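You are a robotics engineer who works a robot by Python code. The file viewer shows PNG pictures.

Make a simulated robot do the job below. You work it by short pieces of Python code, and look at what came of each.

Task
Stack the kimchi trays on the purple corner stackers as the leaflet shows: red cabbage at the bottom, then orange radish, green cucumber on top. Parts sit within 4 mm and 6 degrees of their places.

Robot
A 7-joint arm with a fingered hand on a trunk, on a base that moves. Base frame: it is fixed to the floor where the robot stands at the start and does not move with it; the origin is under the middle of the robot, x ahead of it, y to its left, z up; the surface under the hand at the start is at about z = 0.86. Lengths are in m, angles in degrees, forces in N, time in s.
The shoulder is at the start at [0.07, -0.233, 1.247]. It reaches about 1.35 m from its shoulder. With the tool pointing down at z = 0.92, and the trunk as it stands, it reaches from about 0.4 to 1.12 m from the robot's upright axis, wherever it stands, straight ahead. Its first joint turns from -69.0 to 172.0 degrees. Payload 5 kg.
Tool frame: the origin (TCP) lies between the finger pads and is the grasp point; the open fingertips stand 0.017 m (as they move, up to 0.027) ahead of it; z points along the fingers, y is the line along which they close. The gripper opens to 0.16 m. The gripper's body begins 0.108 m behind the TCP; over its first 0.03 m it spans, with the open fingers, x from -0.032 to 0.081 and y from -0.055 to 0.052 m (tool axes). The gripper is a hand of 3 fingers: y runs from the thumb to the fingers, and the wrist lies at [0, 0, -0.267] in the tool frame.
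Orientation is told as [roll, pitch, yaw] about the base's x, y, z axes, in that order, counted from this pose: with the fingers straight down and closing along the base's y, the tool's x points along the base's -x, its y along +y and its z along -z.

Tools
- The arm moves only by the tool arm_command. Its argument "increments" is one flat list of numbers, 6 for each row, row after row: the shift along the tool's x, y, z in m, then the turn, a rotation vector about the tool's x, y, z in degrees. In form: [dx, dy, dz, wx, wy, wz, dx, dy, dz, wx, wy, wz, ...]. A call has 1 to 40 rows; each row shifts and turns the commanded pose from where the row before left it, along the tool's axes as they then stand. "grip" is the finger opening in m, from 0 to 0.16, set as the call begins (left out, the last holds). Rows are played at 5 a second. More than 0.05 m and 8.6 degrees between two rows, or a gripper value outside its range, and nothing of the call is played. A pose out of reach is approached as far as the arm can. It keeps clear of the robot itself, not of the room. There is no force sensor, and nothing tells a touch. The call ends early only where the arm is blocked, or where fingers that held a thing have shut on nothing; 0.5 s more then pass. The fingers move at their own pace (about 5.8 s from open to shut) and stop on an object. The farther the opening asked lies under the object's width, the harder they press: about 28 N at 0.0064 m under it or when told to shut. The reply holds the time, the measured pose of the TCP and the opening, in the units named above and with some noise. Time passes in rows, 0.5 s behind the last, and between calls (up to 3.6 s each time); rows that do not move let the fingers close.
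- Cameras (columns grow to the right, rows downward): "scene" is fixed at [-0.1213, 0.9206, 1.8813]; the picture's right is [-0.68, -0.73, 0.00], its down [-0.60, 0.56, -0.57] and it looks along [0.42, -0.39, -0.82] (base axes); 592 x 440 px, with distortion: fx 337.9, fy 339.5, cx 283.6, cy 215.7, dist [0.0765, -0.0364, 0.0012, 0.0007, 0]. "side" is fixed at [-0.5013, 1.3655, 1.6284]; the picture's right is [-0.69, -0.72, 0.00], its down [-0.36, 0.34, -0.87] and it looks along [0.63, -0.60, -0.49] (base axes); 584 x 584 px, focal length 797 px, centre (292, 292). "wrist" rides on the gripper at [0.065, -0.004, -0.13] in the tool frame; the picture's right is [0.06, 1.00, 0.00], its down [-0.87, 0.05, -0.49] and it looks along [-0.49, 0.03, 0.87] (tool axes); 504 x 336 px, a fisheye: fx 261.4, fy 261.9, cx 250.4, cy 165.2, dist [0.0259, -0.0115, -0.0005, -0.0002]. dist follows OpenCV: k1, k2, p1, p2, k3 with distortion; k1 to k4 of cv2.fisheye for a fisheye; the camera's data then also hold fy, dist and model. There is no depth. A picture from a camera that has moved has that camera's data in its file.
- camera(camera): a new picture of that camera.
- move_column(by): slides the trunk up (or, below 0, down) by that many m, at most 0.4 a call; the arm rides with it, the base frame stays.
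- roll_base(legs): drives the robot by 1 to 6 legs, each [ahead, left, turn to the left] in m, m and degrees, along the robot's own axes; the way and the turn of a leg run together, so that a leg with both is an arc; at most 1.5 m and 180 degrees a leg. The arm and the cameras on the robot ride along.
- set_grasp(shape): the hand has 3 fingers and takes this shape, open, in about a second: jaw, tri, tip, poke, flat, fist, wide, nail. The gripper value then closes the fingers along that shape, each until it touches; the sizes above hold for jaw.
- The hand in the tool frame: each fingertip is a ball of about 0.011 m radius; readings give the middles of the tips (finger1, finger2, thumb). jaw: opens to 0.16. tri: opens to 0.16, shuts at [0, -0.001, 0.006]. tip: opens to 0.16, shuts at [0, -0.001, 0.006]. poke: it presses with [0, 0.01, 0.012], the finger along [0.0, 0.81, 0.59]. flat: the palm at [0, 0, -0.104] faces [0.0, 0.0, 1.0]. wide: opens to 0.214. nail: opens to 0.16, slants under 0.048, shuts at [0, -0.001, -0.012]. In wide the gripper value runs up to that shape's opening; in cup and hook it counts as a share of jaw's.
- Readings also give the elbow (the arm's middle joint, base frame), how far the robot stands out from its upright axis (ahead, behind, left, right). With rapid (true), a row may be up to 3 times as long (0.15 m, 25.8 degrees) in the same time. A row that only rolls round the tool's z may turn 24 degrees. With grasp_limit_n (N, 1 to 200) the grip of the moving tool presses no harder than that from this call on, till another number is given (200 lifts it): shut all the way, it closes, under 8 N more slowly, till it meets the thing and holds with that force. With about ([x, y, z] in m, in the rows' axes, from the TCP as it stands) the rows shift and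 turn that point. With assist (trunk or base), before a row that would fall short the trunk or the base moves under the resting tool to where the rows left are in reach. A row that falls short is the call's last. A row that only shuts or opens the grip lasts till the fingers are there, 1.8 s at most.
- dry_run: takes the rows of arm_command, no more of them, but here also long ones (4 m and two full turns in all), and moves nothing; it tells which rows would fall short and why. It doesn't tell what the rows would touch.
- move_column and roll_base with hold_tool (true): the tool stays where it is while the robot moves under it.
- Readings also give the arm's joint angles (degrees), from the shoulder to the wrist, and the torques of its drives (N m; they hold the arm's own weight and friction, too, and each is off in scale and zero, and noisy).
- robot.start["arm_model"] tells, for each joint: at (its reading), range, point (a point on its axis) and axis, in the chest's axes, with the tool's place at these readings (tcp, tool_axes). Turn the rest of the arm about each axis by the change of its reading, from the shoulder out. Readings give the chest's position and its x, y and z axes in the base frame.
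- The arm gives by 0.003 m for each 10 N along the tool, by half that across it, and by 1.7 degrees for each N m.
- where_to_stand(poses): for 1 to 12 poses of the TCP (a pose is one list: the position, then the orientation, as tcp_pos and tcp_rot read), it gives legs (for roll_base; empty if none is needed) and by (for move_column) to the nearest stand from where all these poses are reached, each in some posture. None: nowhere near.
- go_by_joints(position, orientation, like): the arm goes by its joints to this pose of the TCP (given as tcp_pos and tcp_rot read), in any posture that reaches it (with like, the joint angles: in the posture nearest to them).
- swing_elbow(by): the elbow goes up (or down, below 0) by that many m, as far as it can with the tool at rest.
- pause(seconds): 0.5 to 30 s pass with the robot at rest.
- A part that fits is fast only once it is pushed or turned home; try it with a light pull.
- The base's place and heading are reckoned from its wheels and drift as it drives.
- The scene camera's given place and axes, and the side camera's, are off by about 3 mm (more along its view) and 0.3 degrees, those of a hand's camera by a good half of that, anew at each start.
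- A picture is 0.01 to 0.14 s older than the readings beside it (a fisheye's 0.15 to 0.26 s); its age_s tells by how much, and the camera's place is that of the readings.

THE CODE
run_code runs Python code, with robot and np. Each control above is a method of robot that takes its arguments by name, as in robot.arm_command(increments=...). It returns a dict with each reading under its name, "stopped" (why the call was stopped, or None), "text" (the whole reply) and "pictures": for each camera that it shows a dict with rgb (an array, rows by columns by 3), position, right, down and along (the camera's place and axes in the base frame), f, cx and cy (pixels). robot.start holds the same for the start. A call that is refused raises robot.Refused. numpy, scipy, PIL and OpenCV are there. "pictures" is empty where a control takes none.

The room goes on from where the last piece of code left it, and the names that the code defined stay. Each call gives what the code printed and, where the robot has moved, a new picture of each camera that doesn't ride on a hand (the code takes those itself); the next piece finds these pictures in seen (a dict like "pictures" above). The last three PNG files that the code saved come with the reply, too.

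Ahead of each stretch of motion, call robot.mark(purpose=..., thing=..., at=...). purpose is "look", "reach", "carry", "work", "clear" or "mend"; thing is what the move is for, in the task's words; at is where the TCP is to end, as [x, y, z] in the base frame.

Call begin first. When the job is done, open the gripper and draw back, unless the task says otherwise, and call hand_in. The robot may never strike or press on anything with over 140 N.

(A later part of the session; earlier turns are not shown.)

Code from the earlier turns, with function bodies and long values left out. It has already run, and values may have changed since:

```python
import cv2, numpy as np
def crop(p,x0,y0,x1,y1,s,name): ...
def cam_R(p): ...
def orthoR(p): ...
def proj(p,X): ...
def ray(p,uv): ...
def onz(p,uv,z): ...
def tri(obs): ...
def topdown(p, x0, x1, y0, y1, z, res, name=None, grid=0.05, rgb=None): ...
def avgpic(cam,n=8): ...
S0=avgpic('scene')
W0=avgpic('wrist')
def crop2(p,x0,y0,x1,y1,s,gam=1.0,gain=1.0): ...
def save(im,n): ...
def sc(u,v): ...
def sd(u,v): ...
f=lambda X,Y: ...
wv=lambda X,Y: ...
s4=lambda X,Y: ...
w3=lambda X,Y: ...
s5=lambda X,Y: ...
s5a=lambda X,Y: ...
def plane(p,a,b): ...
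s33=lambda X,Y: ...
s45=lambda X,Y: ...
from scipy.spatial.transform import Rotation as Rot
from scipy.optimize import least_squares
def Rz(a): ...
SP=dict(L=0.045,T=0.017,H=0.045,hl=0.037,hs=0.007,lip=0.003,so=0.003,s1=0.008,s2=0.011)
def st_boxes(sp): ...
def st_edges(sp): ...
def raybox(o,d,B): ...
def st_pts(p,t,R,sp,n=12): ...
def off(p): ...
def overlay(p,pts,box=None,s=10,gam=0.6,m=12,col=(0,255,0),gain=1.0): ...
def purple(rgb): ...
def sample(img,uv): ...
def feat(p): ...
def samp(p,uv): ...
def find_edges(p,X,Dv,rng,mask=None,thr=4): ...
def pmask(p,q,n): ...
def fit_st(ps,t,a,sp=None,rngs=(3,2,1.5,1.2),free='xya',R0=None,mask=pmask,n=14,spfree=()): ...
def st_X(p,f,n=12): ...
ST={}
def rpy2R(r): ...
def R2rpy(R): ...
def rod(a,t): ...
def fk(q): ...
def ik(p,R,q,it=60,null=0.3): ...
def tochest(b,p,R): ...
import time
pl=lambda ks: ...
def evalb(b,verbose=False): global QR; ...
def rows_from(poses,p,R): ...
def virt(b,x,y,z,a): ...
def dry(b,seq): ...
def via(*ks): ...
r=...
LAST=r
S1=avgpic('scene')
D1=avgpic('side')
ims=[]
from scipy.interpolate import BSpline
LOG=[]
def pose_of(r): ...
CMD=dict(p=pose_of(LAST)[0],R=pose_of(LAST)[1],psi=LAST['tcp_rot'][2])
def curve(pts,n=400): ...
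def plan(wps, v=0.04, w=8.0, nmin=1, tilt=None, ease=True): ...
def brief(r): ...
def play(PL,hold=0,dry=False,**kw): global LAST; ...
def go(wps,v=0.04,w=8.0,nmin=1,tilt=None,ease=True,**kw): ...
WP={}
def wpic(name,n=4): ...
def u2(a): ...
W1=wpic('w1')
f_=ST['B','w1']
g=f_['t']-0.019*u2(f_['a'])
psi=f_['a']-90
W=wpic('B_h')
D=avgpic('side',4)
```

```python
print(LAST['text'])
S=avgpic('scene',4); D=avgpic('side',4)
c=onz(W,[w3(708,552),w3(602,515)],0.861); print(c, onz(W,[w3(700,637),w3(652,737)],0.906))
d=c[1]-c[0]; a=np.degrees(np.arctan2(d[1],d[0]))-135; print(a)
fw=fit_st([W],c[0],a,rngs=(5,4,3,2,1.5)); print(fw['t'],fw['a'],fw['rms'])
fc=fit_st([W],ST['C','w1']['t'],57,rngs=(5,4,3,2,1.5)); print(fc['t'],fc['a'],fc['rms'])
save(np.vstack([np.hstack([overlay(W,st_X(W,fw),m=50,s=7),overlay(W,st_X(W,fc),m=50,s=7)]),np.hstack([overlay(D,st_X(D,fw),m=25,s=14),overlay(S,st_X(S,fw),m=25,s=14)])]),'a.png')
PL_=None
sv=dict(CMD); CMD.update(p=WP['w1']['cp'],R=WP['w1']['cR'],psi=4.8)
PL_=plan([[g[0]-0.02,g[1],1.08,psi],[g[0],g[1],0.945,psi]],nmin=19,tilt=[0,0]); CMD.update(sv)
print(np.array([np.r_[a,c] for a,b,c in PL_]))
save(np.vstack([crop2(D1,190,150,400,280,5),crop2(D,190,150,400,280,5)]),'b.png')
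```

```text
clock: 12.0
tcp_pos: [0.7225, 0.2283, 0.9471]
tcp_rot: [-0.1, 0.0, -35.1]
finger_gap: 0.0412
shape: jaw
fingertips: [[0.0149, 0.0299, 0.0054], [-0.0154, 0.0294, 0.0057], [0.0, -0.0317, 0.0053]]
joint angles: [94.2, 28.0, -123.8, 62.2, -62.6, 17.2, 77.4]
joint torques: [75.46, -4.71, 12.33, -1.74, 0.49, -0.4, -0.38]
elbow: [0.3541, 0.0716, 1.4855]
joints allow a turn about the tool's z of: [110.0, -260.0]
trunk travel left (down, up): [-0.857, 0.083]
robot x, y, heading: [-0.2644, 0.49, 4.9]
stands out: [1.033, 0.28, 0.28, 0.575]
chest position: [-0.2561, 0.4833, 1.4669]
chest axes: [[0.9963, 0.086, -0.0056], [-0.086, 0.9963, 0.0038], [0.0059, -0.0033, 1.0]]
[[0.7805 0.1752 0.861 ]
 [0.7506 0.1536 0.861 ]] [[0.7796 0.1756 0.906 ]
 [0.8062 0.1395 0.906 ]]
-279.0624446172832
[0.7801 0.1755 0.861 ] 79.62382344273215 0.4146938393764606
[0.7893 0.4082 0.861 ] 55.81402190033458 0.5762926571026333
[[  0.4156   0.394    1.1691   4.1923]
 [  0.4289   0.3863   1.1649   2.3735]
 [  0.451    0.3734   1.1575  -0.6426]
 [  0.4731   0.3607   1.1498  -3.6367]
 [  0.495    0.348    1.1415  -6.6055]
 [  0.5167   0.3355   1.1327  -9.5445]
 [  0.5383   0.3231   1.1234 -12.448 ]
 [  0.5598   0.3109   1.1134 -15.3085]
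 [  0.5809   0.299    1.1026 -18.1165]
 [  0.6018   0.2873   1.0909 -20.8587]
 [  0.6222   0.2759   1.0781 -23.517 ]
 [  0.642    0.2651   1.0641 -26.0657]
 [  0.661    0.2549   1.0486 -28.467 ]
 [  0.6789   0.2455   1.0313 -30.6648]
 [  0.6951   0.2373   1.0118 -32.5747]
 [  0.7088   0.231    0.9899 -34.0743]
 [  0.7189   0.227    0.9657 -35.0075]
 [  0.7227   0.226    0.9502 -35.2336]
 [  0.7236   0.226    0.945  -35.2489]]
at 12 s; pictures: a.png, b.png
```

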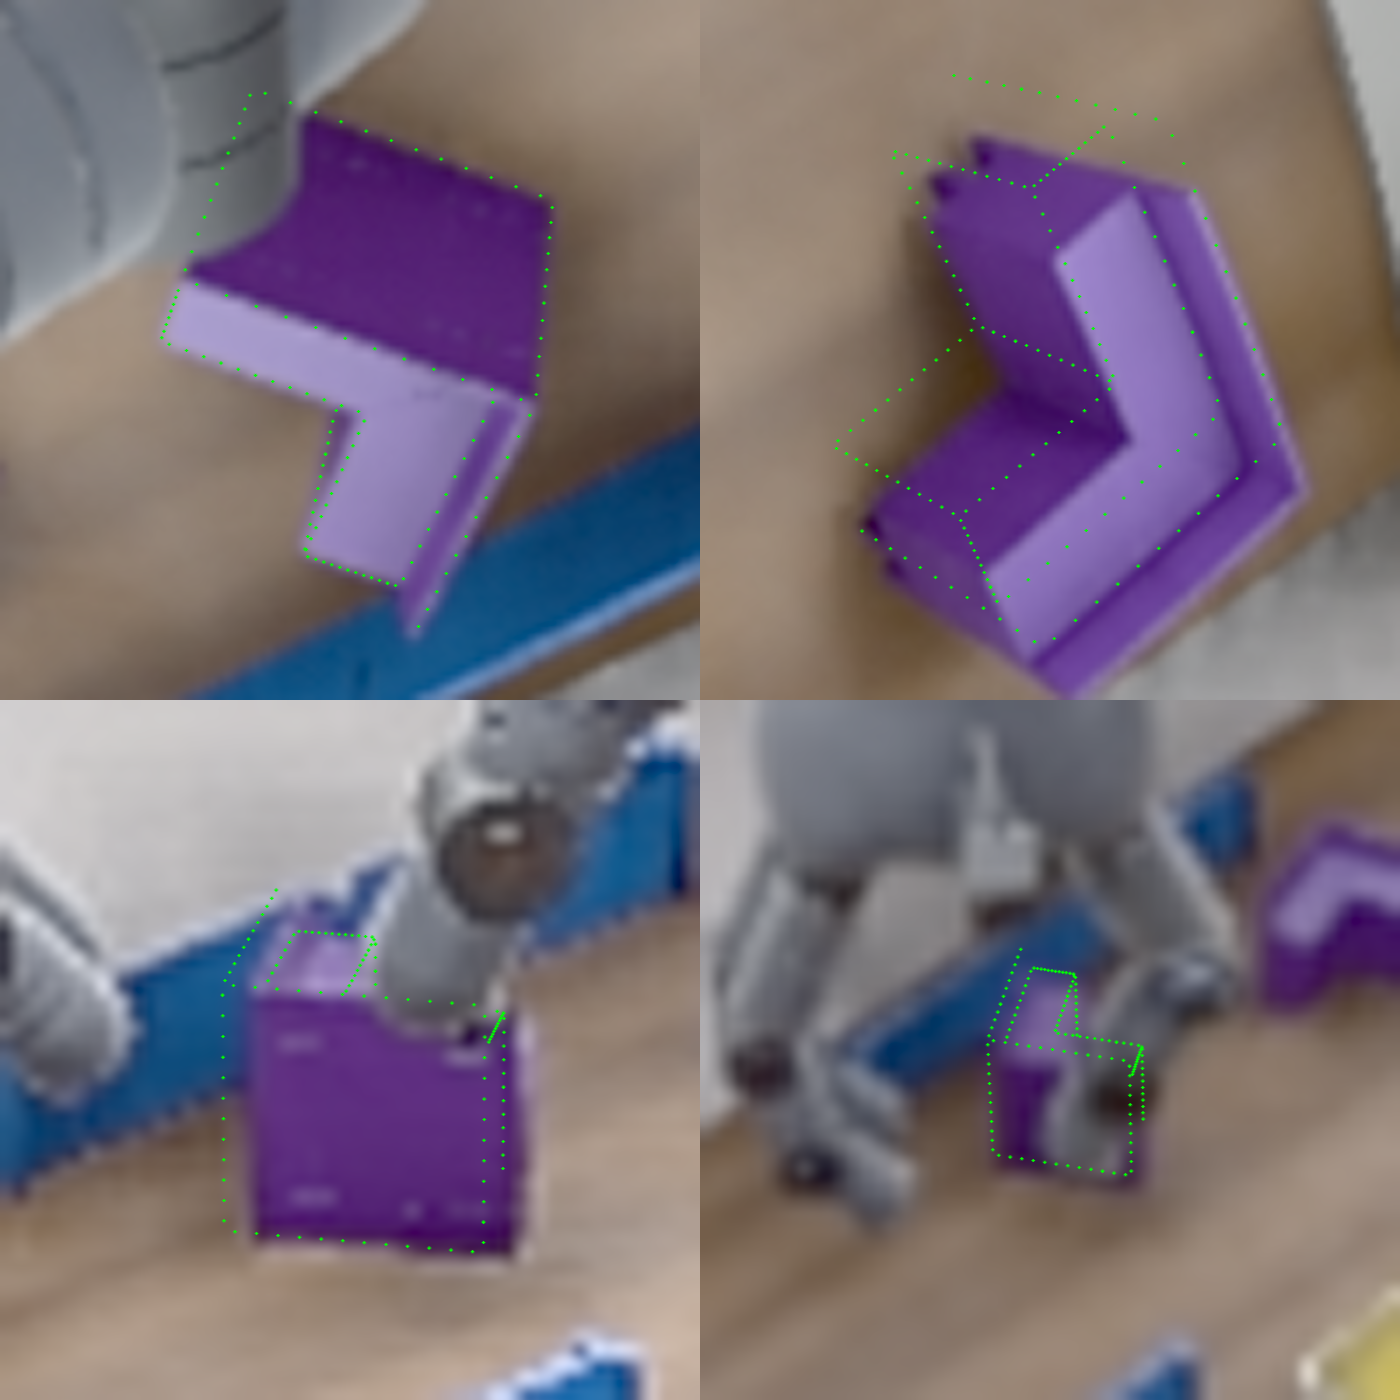

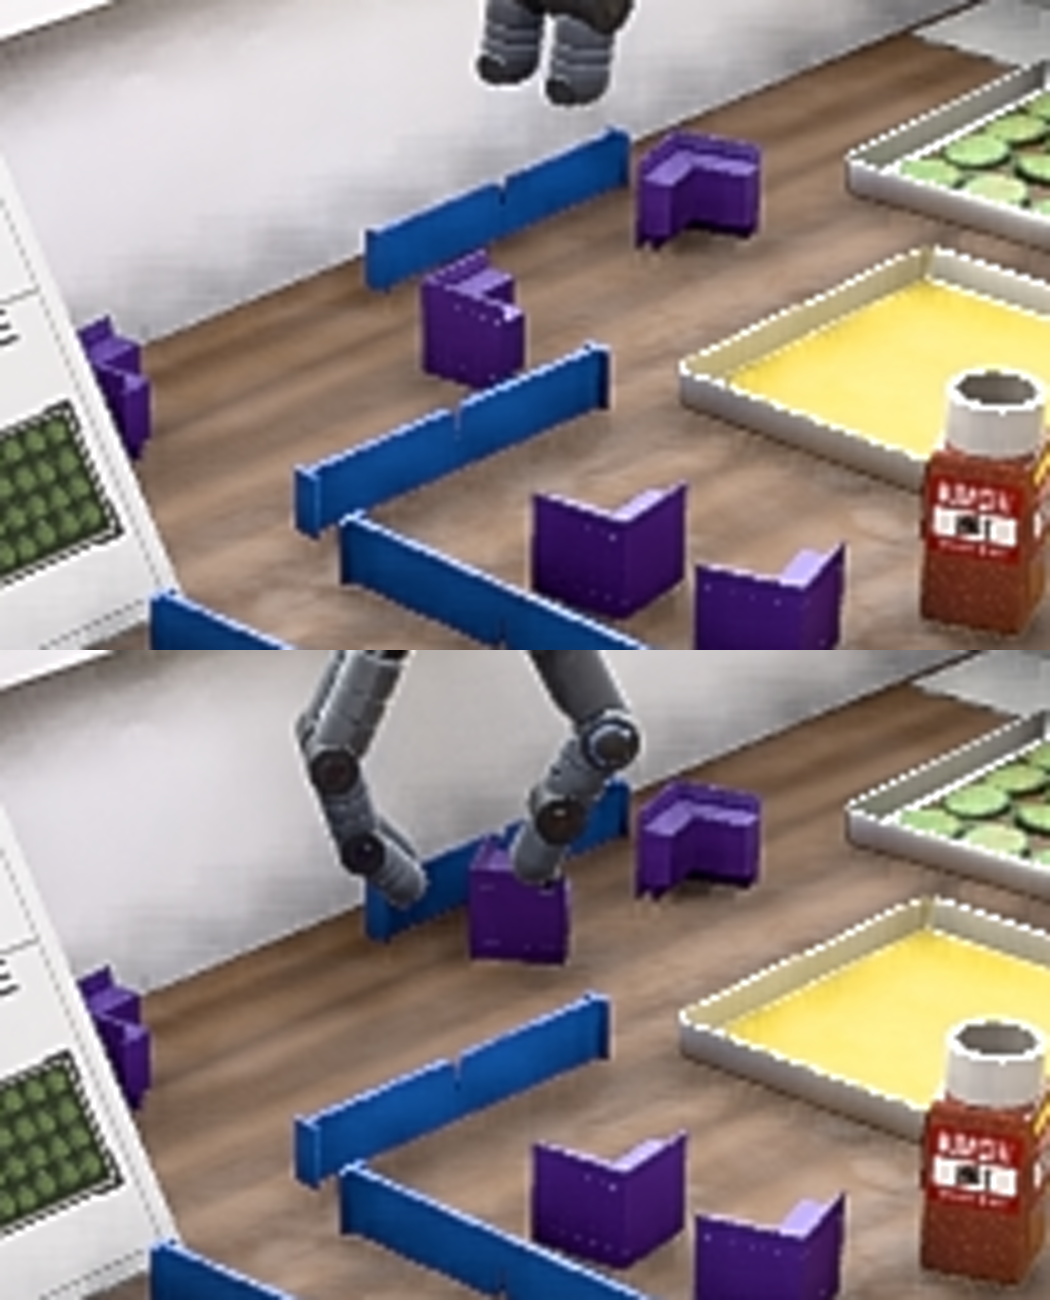

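```python
Wn=wpic('B_h2')
for p in(W,Wn): print(p['position'],p['right'],p['down'],p['along'],p['age_s'])
print(np.abs(Wn['rgb']-W['rgb']).mean())
for p in(W0,W1,W,Wn):
    tp,tR=(p['tp'],p['tR']) if 'tp' in p else pose_of(robot.start)
    print(tR.T@(p['position']-tp),(orthoR(p)@tR).ravel())
fc=fit_st([Wn],ST['C','w1']['t']+[0.007,-0.002,0],55,rngs=(6,5,4,3,2,1.5)); print(fc['t'],fc['a'],fc['rms'])
fw=fit_st([Wn],fw['t'],fw['a'],rngs=(6,5,4,3,2,1.5)); print(fw['t'],fw['a'],fw['rms'])
for p,p1 in((D,D1),(S,S1)):
    for k,f0 in(('B',fw),('C',ST['C','side'])):
        f_=fit_st([p],f0['t'],f0['a']); print(k,f_['t'],f_['a'])
    f_=fit_st([p1],f0['t'],f0['a']); print('C before',f_['t'],f_['a'])
save(np.hstack([overlay(Wn,st_X(Wn,fw),m=50,s=7),overlay(Wn,st_X(Wn,fc),m=50,s=7)]),'a.png')
def ball(c,p,r=0.011):
    d=c-p['position']; d/=np.linalg.norm(d); a=np.cross(d,[0.3,0.1,1]); a/=np.linalg.norm(a); b=np.cross(d,a); an=np.linspace(0,6.28,40)
    return c+r*(np.outer(np.cos(an),a)+np.outer(np.sin(an),b))
tp,tR=pose_of(LAST); T=[tp+tR@t for t in LAST['fingertips']]
save(np.hstack([overlay(Wn,np.vstack([ball(c,Wn) for c in T]),m=100,s=4),overlay(D,np.vstack([ball(c,D) for c in T]),m=40,s=10)]),'b.png')
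```

```text
[0.6667 0.2624 1.0771] [0.5235 0.852  0.0003] [ 0.7422 -0.4561  0.4911] [ 0.4185 -0.2569 -0.8712] 0.235
[0.6667 0.2624 1.0771] [0.5235 0.852  0.0003] [ 0.7422 -0.4561  0.4911] [ 0.4185 -0.2569 -0.8712] 0.235
2.6548417
[ 0.0657 -0.0034 -0.1289] [ 0.0613  0.9981  0.0001 -0.8689  0.0535 -0.4921 -0.4912  0.0301  0.8706]
[ 0.0649 -0.0046 -0.1302] [ 0.0649  0.9979 -0.0019 -0.8689  0.0555 -0.4919 -0.4907  0.0336  0.8707]
[ 0.0653 -0.0044 -0.13  ] [ 0.0616  0.9981 -0.002  -0.8695  0.0527 -0.4911 -0.4901  0.032   0.8711]
[ 0.0653 -0.0044 -0.13  ] [ 0.0616  0.9981 -0.002  -0.8695  0.0527 -0.4911 -0.4901  0.032   0.8711]
[0.7976 0.4102 0.861 ] 57.67938308522005 0.5207747846987206
[0.7801 0.1755 0.861 ] 79.62631950164291 0.4178462954031247
B [0.7735 0.1753 0.861 ] 83.29094963177204
C [0.7932 0.4125 0.861 ] 56.99900723775863
C before [0.793  0.4128 0.861 ] 56.91113589779391
B [0.7703 0.1798 0.861 ] 83.20239441852618
C [0.7914 0.4172 0.861 ] 56.80720592230696
C before [0.7914 0.4171 0.861 ] 56.91619290804721
at 12 s; pictures: a.png, b.png
```

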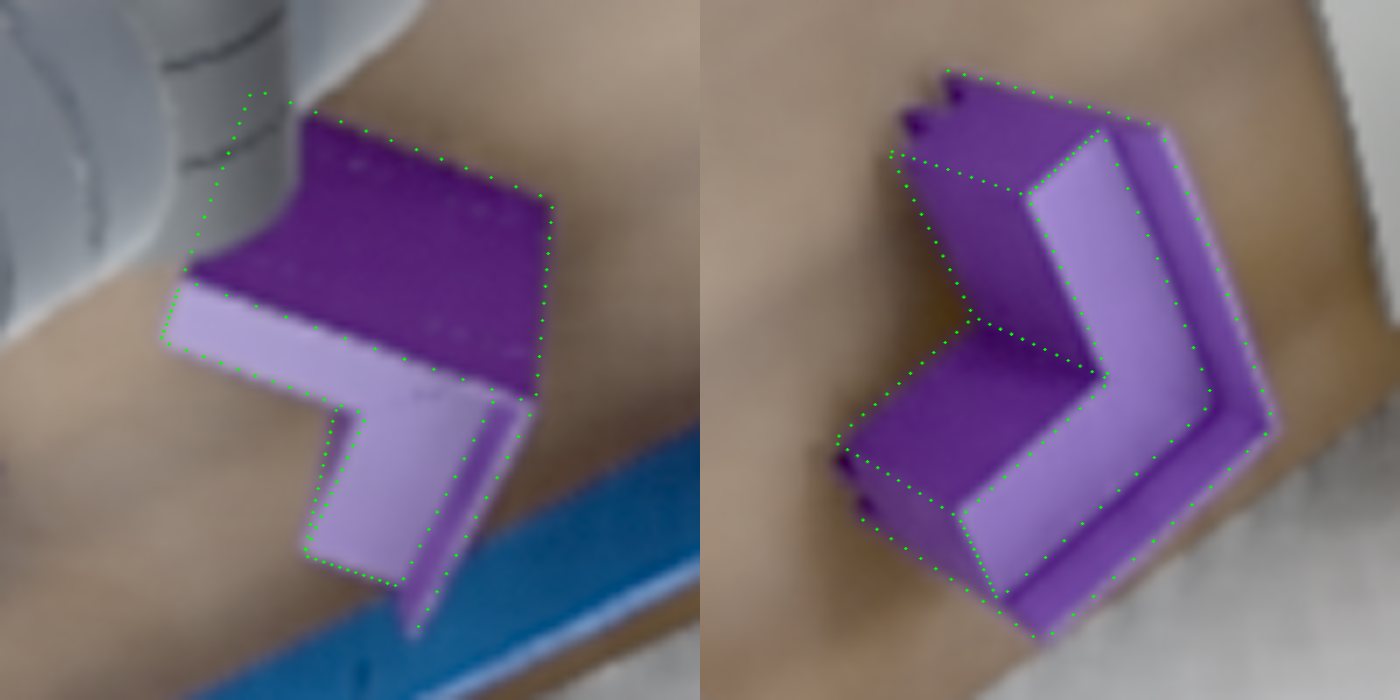

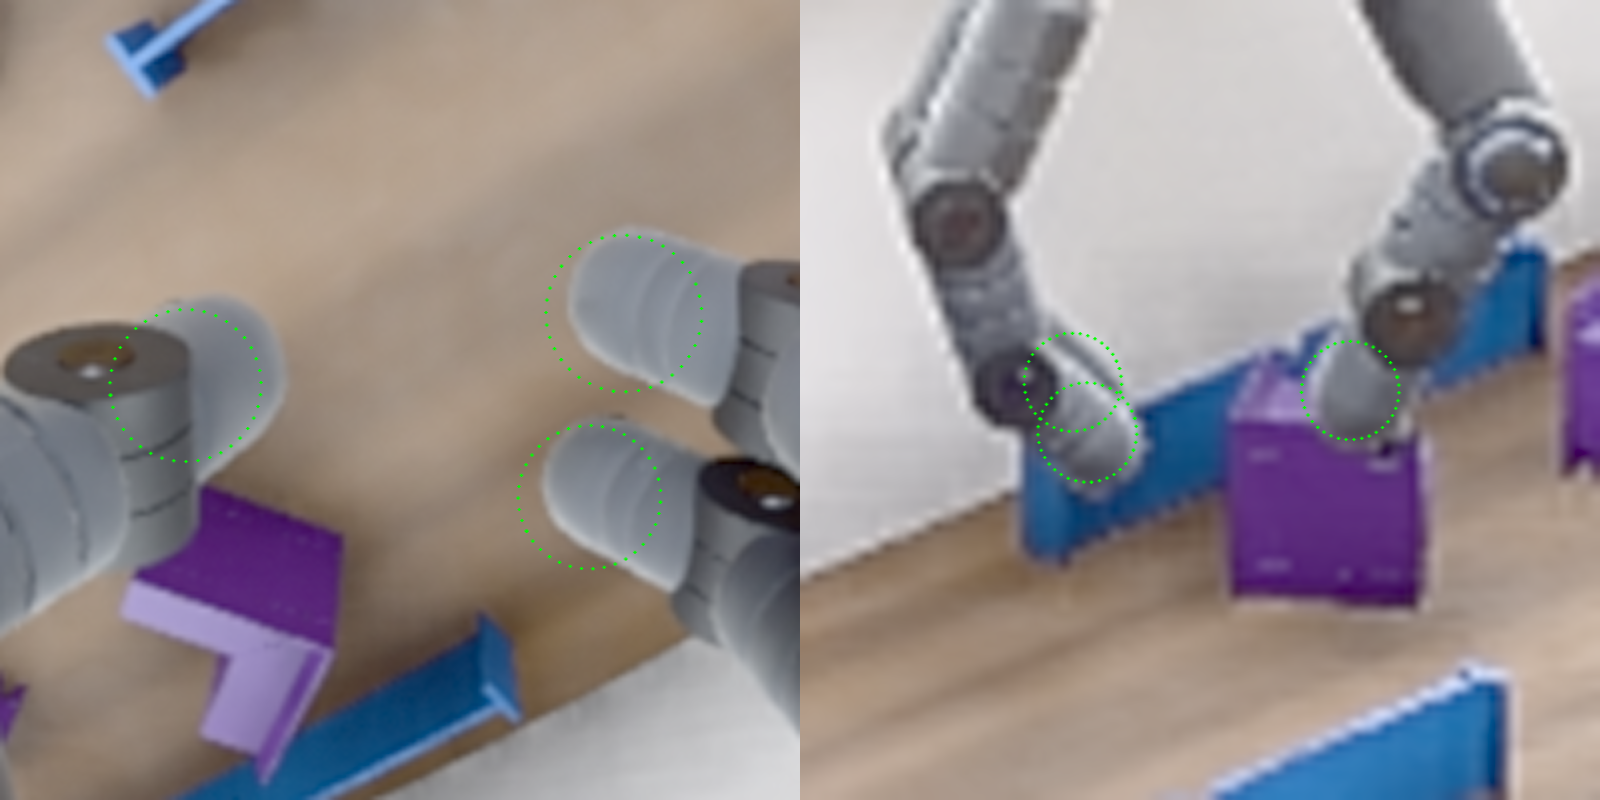

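```python
def find_ridge(p,X,Dv,rng,wid=1.5,thr=6):
    uv=proj(p,X); tg=proj(p,X+Dv*1e-4)-uv; tg/=np.linalg.norm(tg,axis=1)[:,None]; n=np.c_[-tg[:,1],tg[:,0]]
    s=np.arange(-rng,rng+.01,0.125); pts=uv[:,None]+n[:,None]*s[None,:,None]
    lum=lambda o:sum(samp(p,pts+n[:,None]*o+tg[:,None]*k).mean(-1) for k in(-2,-1,0,1,2))/5
    c,a,b=lum(0),lum(wid),lum(-wid); gm=c-(a+b)/2; mn=c-np.maximum(a,b)
    sc_=gm*np.exp(-0.5*(s/(rng*0.8))**2); pk=np.zeros_like(gm,bool); pk[:,1:-1]=(gm[:,1:-1]>=gm[:,:-2])&(gm[:,1:-1]>=gm[:,2:])
    sc_=np.where(pk&(mn>1),sc_,0); i=sc_.argmax(1); ar=np.arange(len(X)); ok=sc_[ar,i]>thr
    q=uv+n*s[i][:,None]; Hh,Ww=p['rgb'].shape[:2]; ok&=(q[:,0]>4)&(q[:,0]<Ww-5)&(q[:,1]>4)&(q[:,1]<Hh-5)
    ok&=((X-p['position'])@p['along'])>0.01
    return q,n,ok,gm[ar,i]
def tray_loc(nl=40,ns=16):
    a=np.linspace(-.475,.475,nl); b=np.linspace(-.44,.44,ns)
    U=np.vstack([np.c_[a,0*a+.5],np.c_[a,0*a-.5],np.c_[0*b+.5,b],np.c_[0*b-.5,b]]); Dl=np.array([[1,0,0]]*2*nl+[[0,1,0]]*2*ns,float)
    return U,Dl
def tray_pts(pose,U,dims,z): return np.c_[U[:,0]*dims[0],U[:,1]*dims[1],0*U[:,0]]@Rz(pose[2]).T+[pose[0],pose[1],z+dims[2]]
def handmask(p):
    # coarse mask of the fingers in a wrist picture
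    m=np.zeros(p['rgb'].shape[:2],np.uint8)
    if 'tips' not in p: return m
    pc=fixw(p)
    for t in p['tips']:
        sg=np.sign(t[1]); yt=abs(t[1]); kn=np.array([t[0],sg*(0.064+0.13*(yt-0.03)+max(0,yt-0.09)*0.9),-0.05]); dj=np.array([t[0],sg*(yt+0.02-0.33*(yt-0.03)+max(0,yt-0.09)*0.3),t[2]-0.022]); ba=np.array([t[0],sg*0.036,-0.11])
        for a,b in((t,dj),(dj,kn),(kn,ba)):
            for s in np.linspace(0,1,10):
                c=p['tp']+p['tR']@(a+(b-a)*s); cv2.fillConvexPoly(m,np.round(proj(pc,ball(c,pc,0.0135 if a is t and s<.5 else 0.017))).astype(np.int32),1)
    m[298:]=1; return m
PAR=dict(wc=np.zeros(6),wi=np.zeros(3),scene=np.zeros(6),side=np.zeros(6),drift=np.zeros(3),zt=np.array([861.]),td=np.array([450.,186,19]),sp=np.array([45.,17,45,37,7,3]))
SIG=dict(wc=[2,2,3,.2,.2,.2],wi=[0.1,0.3,0.3],scene=[5,5,5,.4,.4,.4],side=[5,5,5,.4,.4,.4],drift=[5,5,.4],zt=[10],td=[10,10,5],sp=[2]*6)
PRI={k:v.copy() for k,v in PAR.items()}
def spd(P_): 
    s=dict(SP); s.update(zip(('L','T','H','hl','hs','lip'),P_['sp']*1e-3)); return s
def moved(p,dp,Rd):
    q=dict(p); q['position']=p['position']+dp
    for k in('right','down','along'): q[k]=Rd@p[k]
    return q
rv=lambda v:Rot.from_rotvec(v,degrees=True).as_matrix()
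def fixw(p,P_=None,nm=None):
    P_=P_ or PAR; feat(p); c=P_['wc']; tR=p['tR']
    q=moved(p,tR@c[:3]*1e-3,rv(tR@c[3:])); q['f']=p['f']*(1+P_['wi'][0]/100); q['fy']=p['fy']*(1+P_['wi'][0]/100); q['cx']=p['cx']+P_['wi'][1]; q['cy']=p['cy']+P_['wi'][2]
    if nm and 'n_'+nm in P_: c=P_['n_'+nm]; q=moved(q,c[:3]*1e-3,rv(c[3:]))
    if nm=='w0': d=P_['drift']; Rd=Rz(d[2]); c0=np.array([.5,.3,0]); q=moved(q,Rd@(q['position']-c0)+c0-q['position']+[d[0]*1e-3,d[1]*1e-3,0],Rd)
    return q
def fixf(p,P_=None):
    P_=P_ or PAR; feat(p); c=P_['side' if p.get('model') is None else 'scene']; return moved(p,c[:3]*1e-3,rv(c[3:]))
def fix(p,P_=None,nm=None): return fixw(p,P_,nm) if p.get('model')=='fisheye' else fixf(p,P_)
def addobj(k,x,y,a,lev=0.): PAR[k]=np.array([x*1e3,y*1e3,a,lev]); PRI[k]=PAR[k].copy(); SIG[k]=[50,50,20,0.01 if lev==0 else 3]
for k in 'ABCDEFG': f_=ST[k,'side']; addobj(k,*f_['t'][:2],f_['a'])
addobj('H',0.259,-0.108,-35); addobj('B2',0.776,0.1755,82)
addobj('tR',0.358,0.627,3.5); addobj('tO',0.352,0.86,0); addobj('tG',0.533,-0.178,7); addobj('tY',0.412,0.073,4)
W0['tp'],W0['tR']=pose_of(robot.start); W0['tips']=np.array(robot.start['fingertips']); WP['w0']=W0
VIEWS={'w0':(W0,['A','B','C','D','tG','tY']),'w1':(W1,['B','C','D','E','tR','tY','tO','tG']),'B_h':(W,['B2','C','tY']),
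 'S1':(S1,['A','C','D','E','F','G','H','tR','tO','tG','tY']),'S0':(S0,['B']),'D1':(D1,['A','B','D','E','F','G','tR','tO','tG','tY']),'D2':(D,['B2'])}
def addnoise(nm): PAR['n_'+nm]=np.zeros(6); PRI['n_'+nm]=np.zeros(6); SIG['n_'+nm]=[.5,.5,.5,.08,.08,.08]
for nm in('w0','w1','B_h'): addnoise(nm)
def opose(k,P_=None):
    P_=P_ or PAR; v=P_[k]; return np.array([v[0],v[1],P_['zt'][0]+v[3]])*1e-3,v[2]
def obs_st(p,pc,t,R,sp,rng=1.5,n=10):
    pts=st_pts(pc,t,R,sp,n); Xl=np.array([q[1] for q in pts]); Dl=np.array([q[2] for q in pts]); ei=np.array([q[0] for q in pts]); E=np.array(st_edges(sp))
    fr=np.linalg.norm(Xl-E[ei,0],axis=1)/np.linalg.norm(E[ei,1]-E[ei,0],axis=1)
    q,nn,ok,g=find_edges(pc,Xl@R.T+t,Dl@R.T,rng,hmask_fn(p)); return (ei[ok],fr[ok]),q[ok],nn[ok],np.sqrt(np.minimum(g[ok],30)/30)
def inhand(p,q):
    if 'hm' not in p: p['hm']=handmask(p)
    m=p['hm']; return m[np.clip(np.round(q[:,1]).astype(int),0,m.shape[0]-1),np.clip(np.round(q[:,0]).astype(int),0,m.shape[1]-1)]>0
def hmask_fn(p): return lambda pc,q,n:pmask(pc,q,n)&~inhand(p,q)
def fit_tray(p,pc,pose,z,dims,rngs=(4,3,2,1.5),sel=None,U=None,Dl=None,sig=(20,20,3)):
    if U is None: U,Dl=tray_loc()
    if sel is not None: m=sel(U); U,Dl=U[m],Dl[m]
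    pose=np.array(pose,float); p0=pose.copy()
    for rng in rngs:
        q,nn,ok,g=find_ridge(pc,tray_pts(pose,U,dims,z),Dl@Rz(pose[2]).T,rng); ok&=~inhand(p,q); ok&=purple(samp(pc,q))<0.12
        w=np.sqrt(np.minimum(g[ok],30)/30)
        r=least_squares(lambda v:np.r_[w*((proj(pc,tray_pts(p0+v*[1e-3,1e-3,1],U[ok],dims,z))-q[ok])*nn[ok]).sum(1),v/np.array(sig)*0.5],(pose-p0)/[1e-3,1e-3,1],loss='cauchy',f_scale=0.5*rng/1.5); pose=p0+r.x*[1e-3,1e-3,1]
    return pose,(U[ok],q[ok],nn[ok],w),np.sqrt(np.mean(r.fun**2))
OBS={}
def detect(nm,rngs=(5,4,3,2,1.5),verbose=True):
    p,ks=VIEWS[nm]; pc=fix(p,None,nm); sp=spd(PAR)
    for k in ks:
        t,a=opose(k)
        if k[0]=='t':
            ps,o,rms=fit_tray(p,pc,[t[0],t[1],a],t[2],PAR['td']*1e-3,rngs); OBS[nm,k]=o
            if verbose: print(nm,k,ps,len(o[1]),round(rms,2))
        else:
            t0,a0=INI.pop((nm,k),(t,a))
            f_=fit_st([pc],t0,a0,sp,rngs,mask=hmask_fn(p)); OBS[nm,k]=obs_st(p,pc,f_['t'],f_['R'],sp,2.0 if 'tips' in p else 1.2)
            if verbose: print(nm,k,f_['t'],round(f_['a'],1),round(f_['rms'],2))
INI={('B_h','C'):(fc['t'],fc['a']),('B_h','B2'):(fw['t'],fw['a'])}
for nm in VIEWS: detect(nm,(5,4,3,2,1.5) if nm[0] not in 'S' else (2,1.5,1.2))
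def showobs(nm,s=2.5,box=None):
    p,ks=VIEWS[nm]; Hh,Ww=p['rgb'].shape[:2]; im=np.ascontiguousarray(crop2(p,0,0,Ww,Hh,s))
    for k in ks:
        for u,v in OBS[nm,k][1]-off(p): cv2.circle(im,(int(((u+.5)*s-.5)*4),int(((v+.5)*s-.5)*4)),5,(0,255,0),-1,cv2.LINE_AA,2)
    return im
save(np.vstack([showobs('w1',2.4),showobs('B_h',2.4)]),'a.png'); save(showobs('D1'),'b.png'); save(showobs('S1'),'c.png')
```

```text
w0 A [0.7836 0.0232 0.861 ] -25.2 0.36
w0 B [0.7345 0.2372 0.861 ] 51.6 0.32
w0 C [0.7906 0.4084 0.861 ] 56.4 0.35
w0 D [0.5018 0.3422 0.861 ] 145.7 0.35
w0 tG [ 0.536  -0.179   7.5262] 52 0.27
w0 tY [0.413  0.0734 4.0791] 37 0.16
w1 B [0.7346 0.2415 0.861 ] 54.7 0.33
w1 C [0.7911 0.412  0.861 ] 57.3 0.39
w1 D [0.5035 0.3441 0.861 ] 145.8 0.4
w1 E [0.4166 0.3325 0.861 ] 157.6 0.42
w1 tR [0.3498 0.6136 4.2223] 57 0.15
w1 tY [0.49   0.0762 4.8624] 24 0.39
w1 tO [0.352  0.8504 0.3008] 46 0.24
w1 tG [ 0.5221 -0.1774  7.7399] 55 0.2
B_h B2 [0.7801 0.1755 0.861 ] 79.6 0.42
B_h C [0.7977 0.4102 0.861 ] 57.6 0.53
B_h tY [0.4344 0.0745 4.2333] 9 0.17
S1 A [0.7838 0.0242 0.861 ] -25.8 0.0
S1 C [0.7914 0.4171 0.861 ] 56.8 0.3
S1 D [0.4982 0.348  0.861 ] 147.6 0.22
S1 E [0.4105 0.3377 0.861 ] 157.8 0.29
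S1 F [0.2183 0.3281 0.861 ] 133.8 0.27
S1 G [0.2134 0.2349 0.861 ] 136.0 0.28
S1 H [ 0.2575 -0.1056  0.861 ] -34.7 0.37
S1 tR [0.3586 0.6219 4.2059] 112 0.31
S1 tO [0.347  0.8591 0.5519] 112 0.31
S1 tG [ 0.5353 -0.177   7.5002] 108 0.32
S1 tY [0.4101 0.075  4.337 ] 99 0.22
S0 B [0.7335 0.2438 0.861 ] 53.8 0.25
D1 A [0.7835 0.0248 0.861 ] -25.8 0.42
D1 B [0.7352 0.2402 0.861 ] 53.4 0.45
D1 D [0.4997 0.347  0.861 ] 146.0 0.49
D1 E [0.4123 0.3357 0.861 ] 156.8 0.32
D1 F [0.2208 0.327  0.861 ] 133.2 0.26
D1 G [0.2161 0.2344 0.861 ] 134.2 0.3
D1 tR [0.361  0.6188 3.9991] 112 0.55
D1 tO [ 0.3511  0.8573 -0.0092] 111 0.8
D1 tG [ 0.5346 -0.1778  7.2095] 101 0.21
D1 tY [0.4126 0.0738 4.0138] 91 0.24
D2 B2 [0.7731 0.1757 0.861 ] 83.4 0.5
at 12 s; pictures: a.png, b.png, c.png
```

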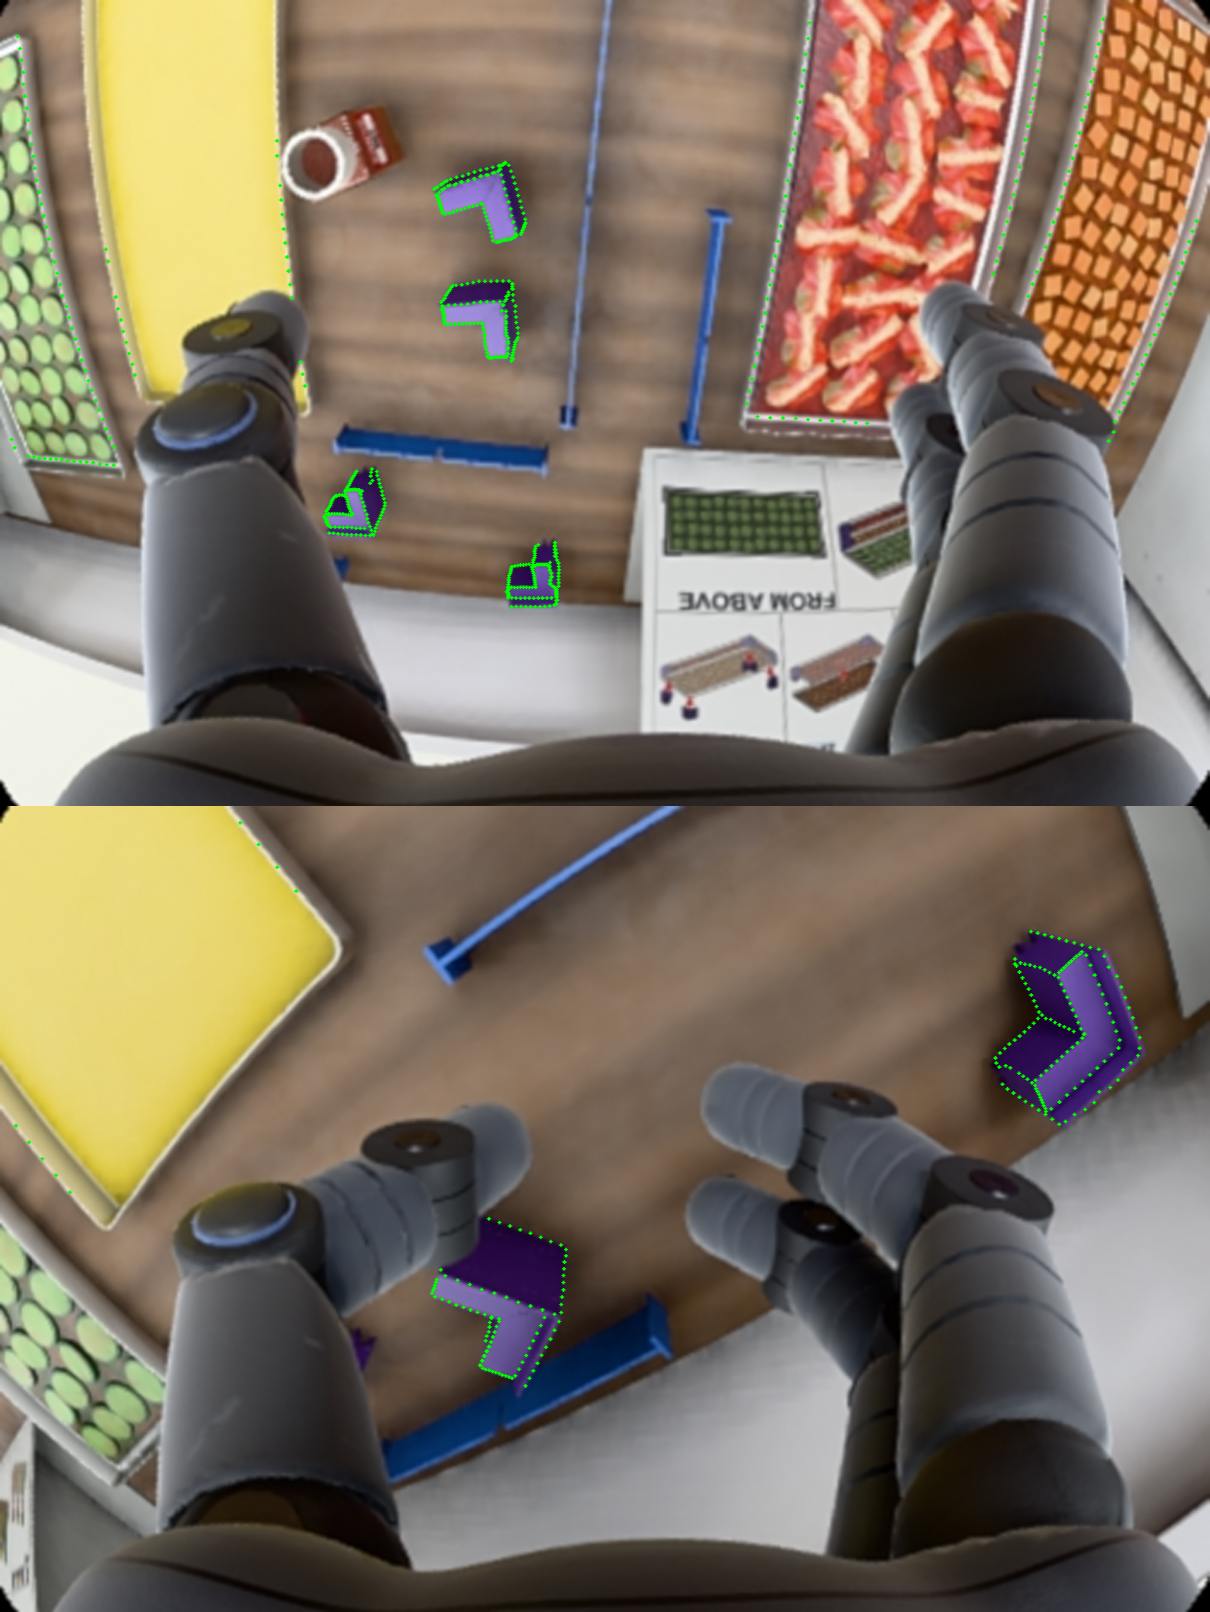

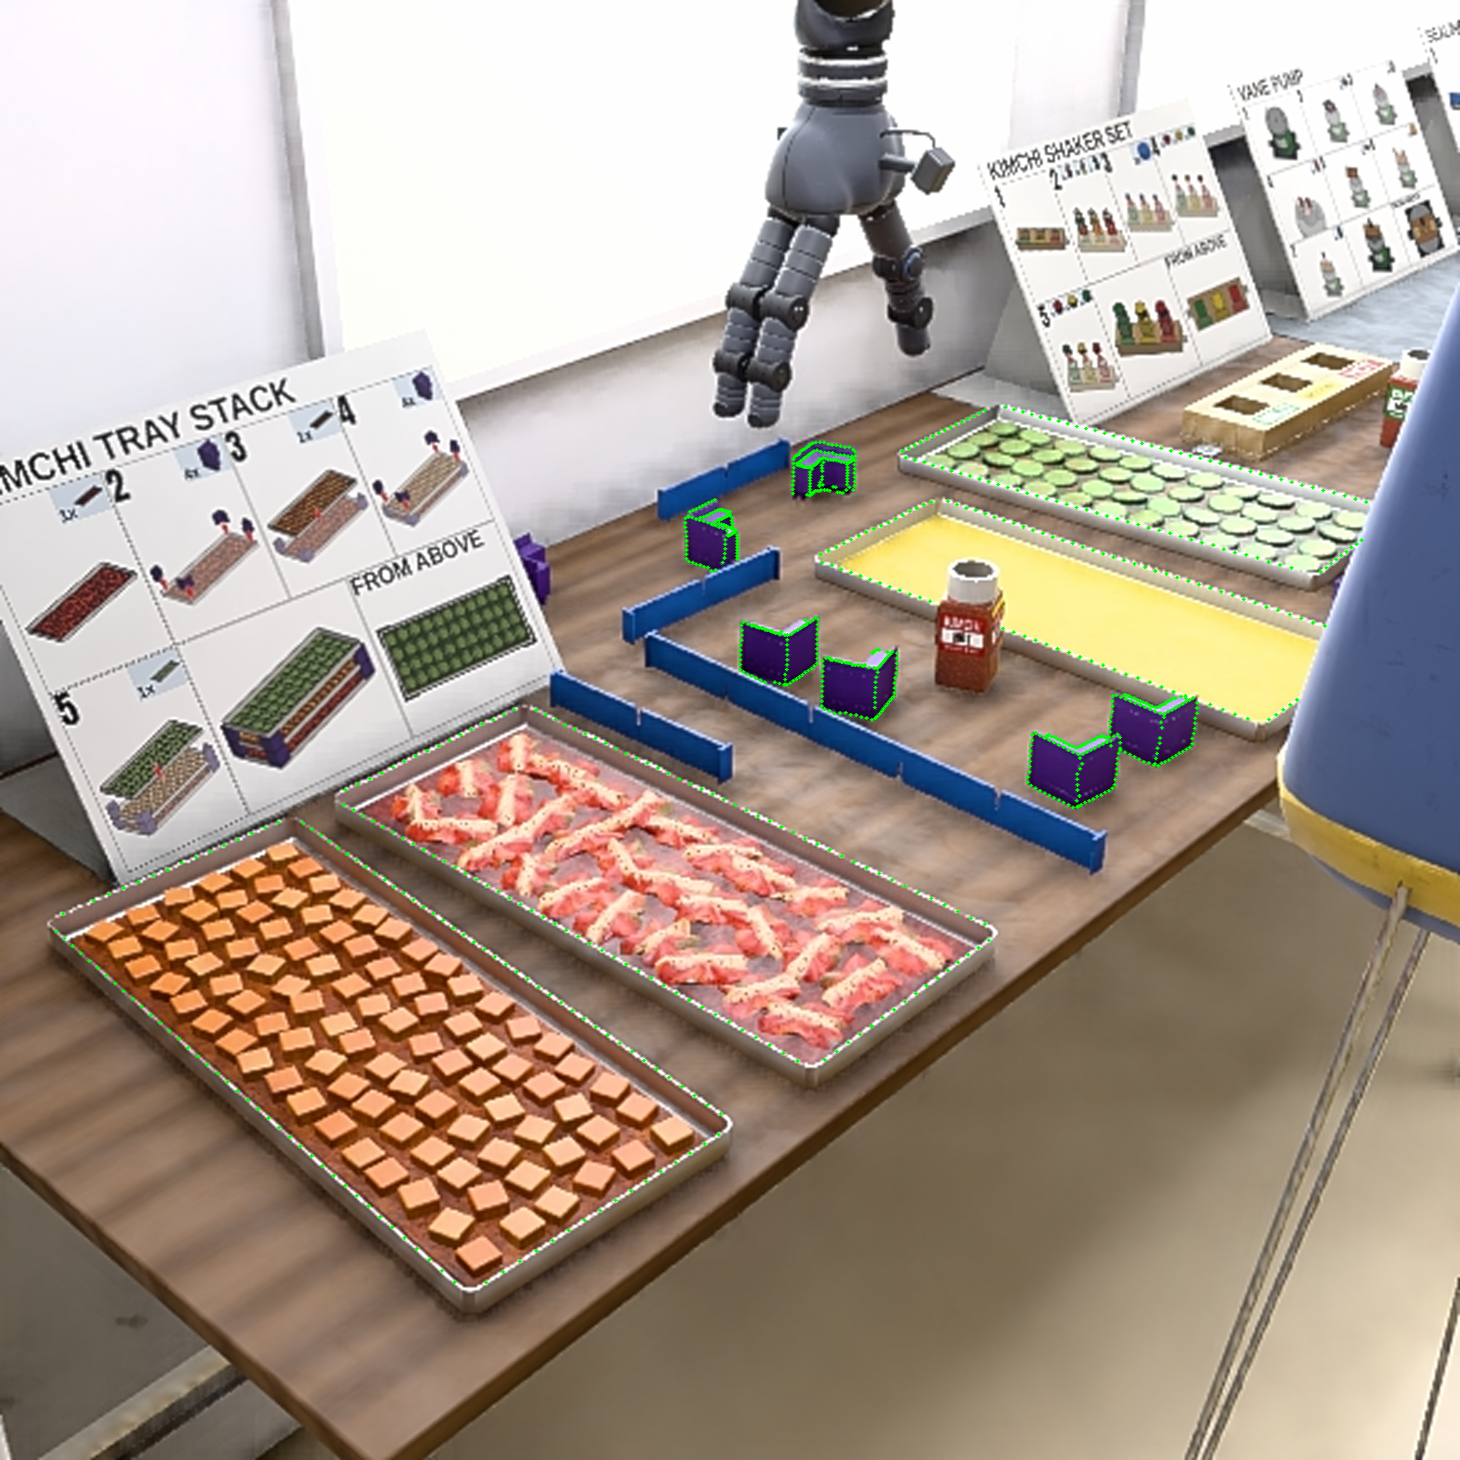

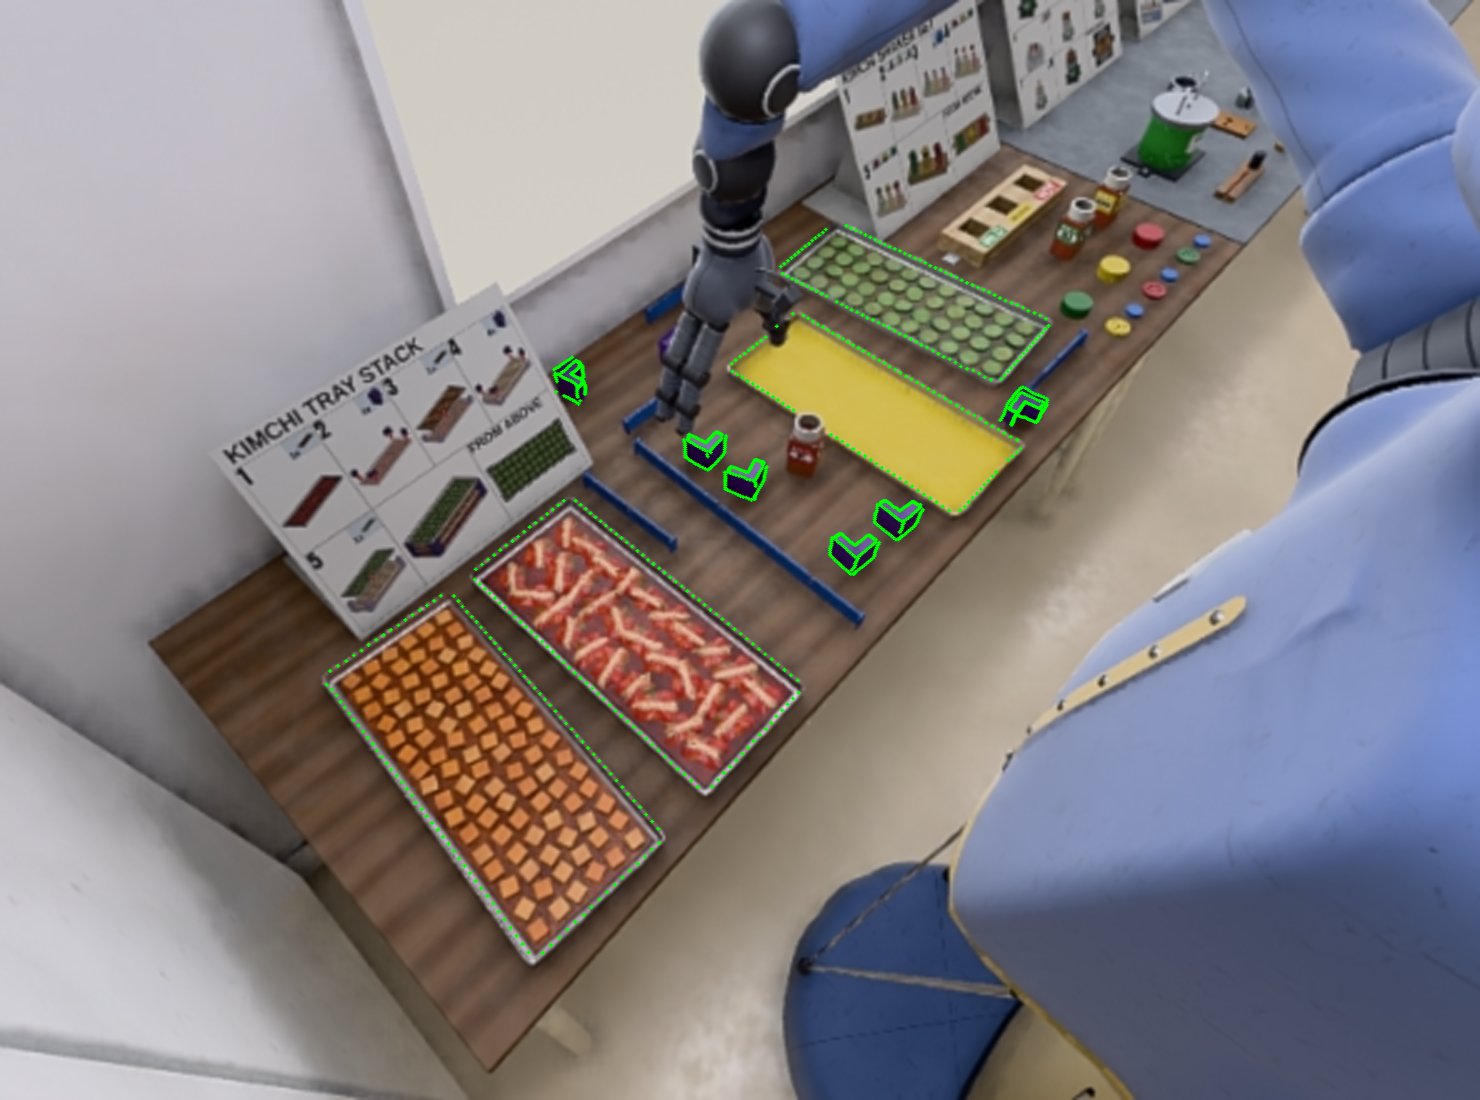

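```python
def res_view(nm,P_):
    p,ks=VIEWS[nm]; pc=fix(p,P_,nm); E=np.array(st_edges(spd(P_))); Xs=[];Q=[];N=[];Wt=[]
    for k in ks:
        if (nm,k) not in OBS or (nm,k) in SKIP: continue
        o,q,nn,w=OBS[nm,k]; t,a=opose(k,P_)
        if not len(q): continue
        if k[0]=='t': X=tray_pts([t[0],t[1],a],o,P_['td']*1e-3,t[2]); ww=1.0
        else: e,fr=o; X=(E[e,0]+(E[e,1]-E[e,0])*fr[:,None])@Rz(a-225).T+t; ww=0.5
        Xs.append(X);Q.append(q);N.append(nn);Wt.append(w*ww*(0.6 if nm[0]=='S' else 1))
    if not Xs: return np.zeros(0)
    return np.concatenate(Wt)*((proj(pc,np.vstack(Xs))-np.vstack(Q))*np.vstack(N)).sum(1)/0.6
SKIP=set()
def BA(iters=4,show=True):
    keys=list(PAR); sl={}; i=0
    for k in keys: sl[k]=slice(i,i+len(PAR[k])); i+=len(PAR[k])
    sig=np.concatenate([np.array(SIG[k],float) for k in keys]); pri=np.concatenate([PRI[k] for k in keys])
    for it in range(iters):
        x=np.concatenate([PAR[k] for k in keys]); Hm=np.diag(1/sig**2); gv=(x-pri)/sig**2; rm={}
        for nm,(p,ks) in VIEWS.items():
            r0=res_view(nm,PAR)
            if not len(r0): continue
            dep=['zt','td','sp']+list(ks)+(['wc','wi','n_'+nm]+(['drift'] if nm=='w0' else []) if 'tips' in p else ['side' if p.get('model') is None else 'scene'])
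            J=np.zeros((len(r0),len(x)))
            for k in dep:
                for j in range(len(PAR[k])):
                    P_=dict(PAR); P_[k]=PAR[k].copy(); P_[k][j]+=0.01; J[:,sl[k].start+j]=(res_view(nm,P_)-r0)/0.01
            w=1/(1+(r0/(1.0 if it>0 else 3))**2); Hm+=J.T@(J*w[:,None]); gv+=J.T@(w*r0); rm[nm]=round(float(np.sqrt(np.mean(r0**2))),2)
        x=x-np.linalg.solve(Hm,gv)
        for k in keys: PAR[k]=x[sl[k]].copy()
    sd_=np.sqrt(np.diag(np.linalg.inv(Hm))); print(rm)
    for k in keys:
        if show is True or (show and k in show): print(k,np.round(PAR[k],2),'+-',np.round(sd_[sl[k]],2))
SKIP={('w1','tR'),('w1','tG'),('w1','tO'),('w1','tY'),('B_h','tY'),('S1','tR'),('S1','tO'),('S1','tG')}
t0=time.time(); BA(8,['wc','wi','zt','td','sp']); print(time.time()-t0)
def redetect_trays(nm,rng=1.5):
    p,ks=VIEWS[nm]; pc=fix(p,None,nm)
    for k in ks:
        if k[0]=='t':
            t,a=opose(k); U,Dl=tray_loc(60,26) if 'tips' in p else tray_loc()
            OBS[nm,k]=fit_tray(p,pc,[t[0],t[1],a],t[2],PAR['td']*1e-3,(rng,),U=U,Dl=Dl)[1]
for nm in VIEWS: redetect_trays(nm,3 if nm=='B_h' else 1.5)
SKIP={('S1','tR'),('S1','tO'),('S1','tG')}
BA(6)
pc=fix(W,None,'B_h'); T=[W['tp']+W['tR']@t for t in W['tips']]
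save(np.hstack([overlay(fixw(W),np.vstack([ball(c,pc) for c in T]),m=100,s=4),overlay(fixf(D),np.vstack([ball(c,D) for c in T]),m=40,s=10)]),'b.png')
save(np.vstack([showobs('w1',2.4),showobs('B_h',2.4)]),'a.png')
```

```text
{'w0': 0.35, 'w1': 0.37, 'B_h': 0.34, 'S1': 0.16, 'S0': 0.13, 'D1': 0.27, 'D2': 0.52}
wc [ 0.68 -0.81 -2.36 -0.04 -0.19 -0.06] +- [1.39 1.35 2.42 0.1  0.11 0.13]
wi [-0.07 -0.01 -0.12] +- [0.1  0.29 0.29]
zt [859.54] +- [2.66]
td [452.48 188.45  19.77] +- [1.11 0.42 0.44]
sp [45.81 17.8  45.1  36.69  8.31  2.53] +- [0.18 0.17 0.37 0.36 0.54 0.23]
1.0607991218566895
{'w0': 0.35, 'w1': 0.35, 'B_h': 0.32, 'S1': 0.17, 'S0': 0.13, 'D1': 0.27, 'D2': 0.54}
wc [-1.22 -0.47 -2.74  0.05 -0.05 -0.09] +- [1.22 1.24 2.39 0.07 0.09 0.12]
wi [-0.18  0.1  -0.04] +- [0.08 0.28 0.27]
scene [ 7.64 -3.18 -4.03 -0.24 -0.03  0.09] +- [3.38 3.27 3.69 0.15 0.15 0.14]
side [ 1.43 -4.78 -3.35 -0.22  0.06  0.29] +- [3.11 3.03 2.54 0.03 0.04 0.11]
drift [ 6.88 -5.45  0.18] +- [1.55 1.41 0.11]
zt [859.83] +- [2.59]
td [452.77 188.33  19.6 ] +- [0.95 0.37 0.38]
sp [45.79 17.8  45.06 36.65  8.25  2.55] +- [0.17 0.17 0.37 0.35 0.54 0.23]
A [795.1   20.49 -24.55  -0.  ] +- [1.45 1.51 0.74 0.01]
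B [743.62 237.94  53.88   0.  ] +- [1.44 1.41 0.75 0.01]
C [800.27 411.89  57.25  -0.  ] +- [1.61 1.55 0.5  0.01]
D [507.35 342.56 146.2   -0.  ] +- [1.27 1.28 0.65 0.01]
E [419.02 330.74 157.76  -0.  ] +- [1.2  1.28 0.68 0.01]
F [227.37 321.41 134.01   0.  ] +- [1.34 1.43 1.16 0.01]
G [223.52 228.29 134.88   0.  ] +- [1.33 1.47 1.29 0.01]
H [ 268.59 -114.05  -34.49    0.  ] +- [2.04 2.75 2.98 0.01]
B2 [782.71 172.58  80.13   0.  ] +- [1.47 1.41 0.56 0.01]
tR [366.21 616.03   4.4    0.  ] +- [1.49 1.45 0.13 0.01]
tO [354.23 854.12   0.31  -0.  ] +- [1.85 1.76 0.12 0.01]
tG [ 546.01 -184.74    7.68   -0.  ] +- [1.34 1.36 0.15 0.01]
tY [420.78  68.62   4.48   0.  ] +- [1.13 1.19 0.13 0.01]
n_w0 [ 0.07 -0.05 -0.13  0.08 -0.02 -0.  ] +- [0.5  0.5  0.4  0.06 0.07 0.08]
n_w1 [ 0.08  0.32  0.84 -0.07 -0.04 -0.03] +- [0.48 0.48 0.39 0.06 0.07 0.06]
n_B_h [-0.25 -0.18 -0.63  0.02  0.04  0.05] +- [0.48 0.48 0.42 0.06 0.08 0.06]
at 12 s; pictures: b.png, a.png
```

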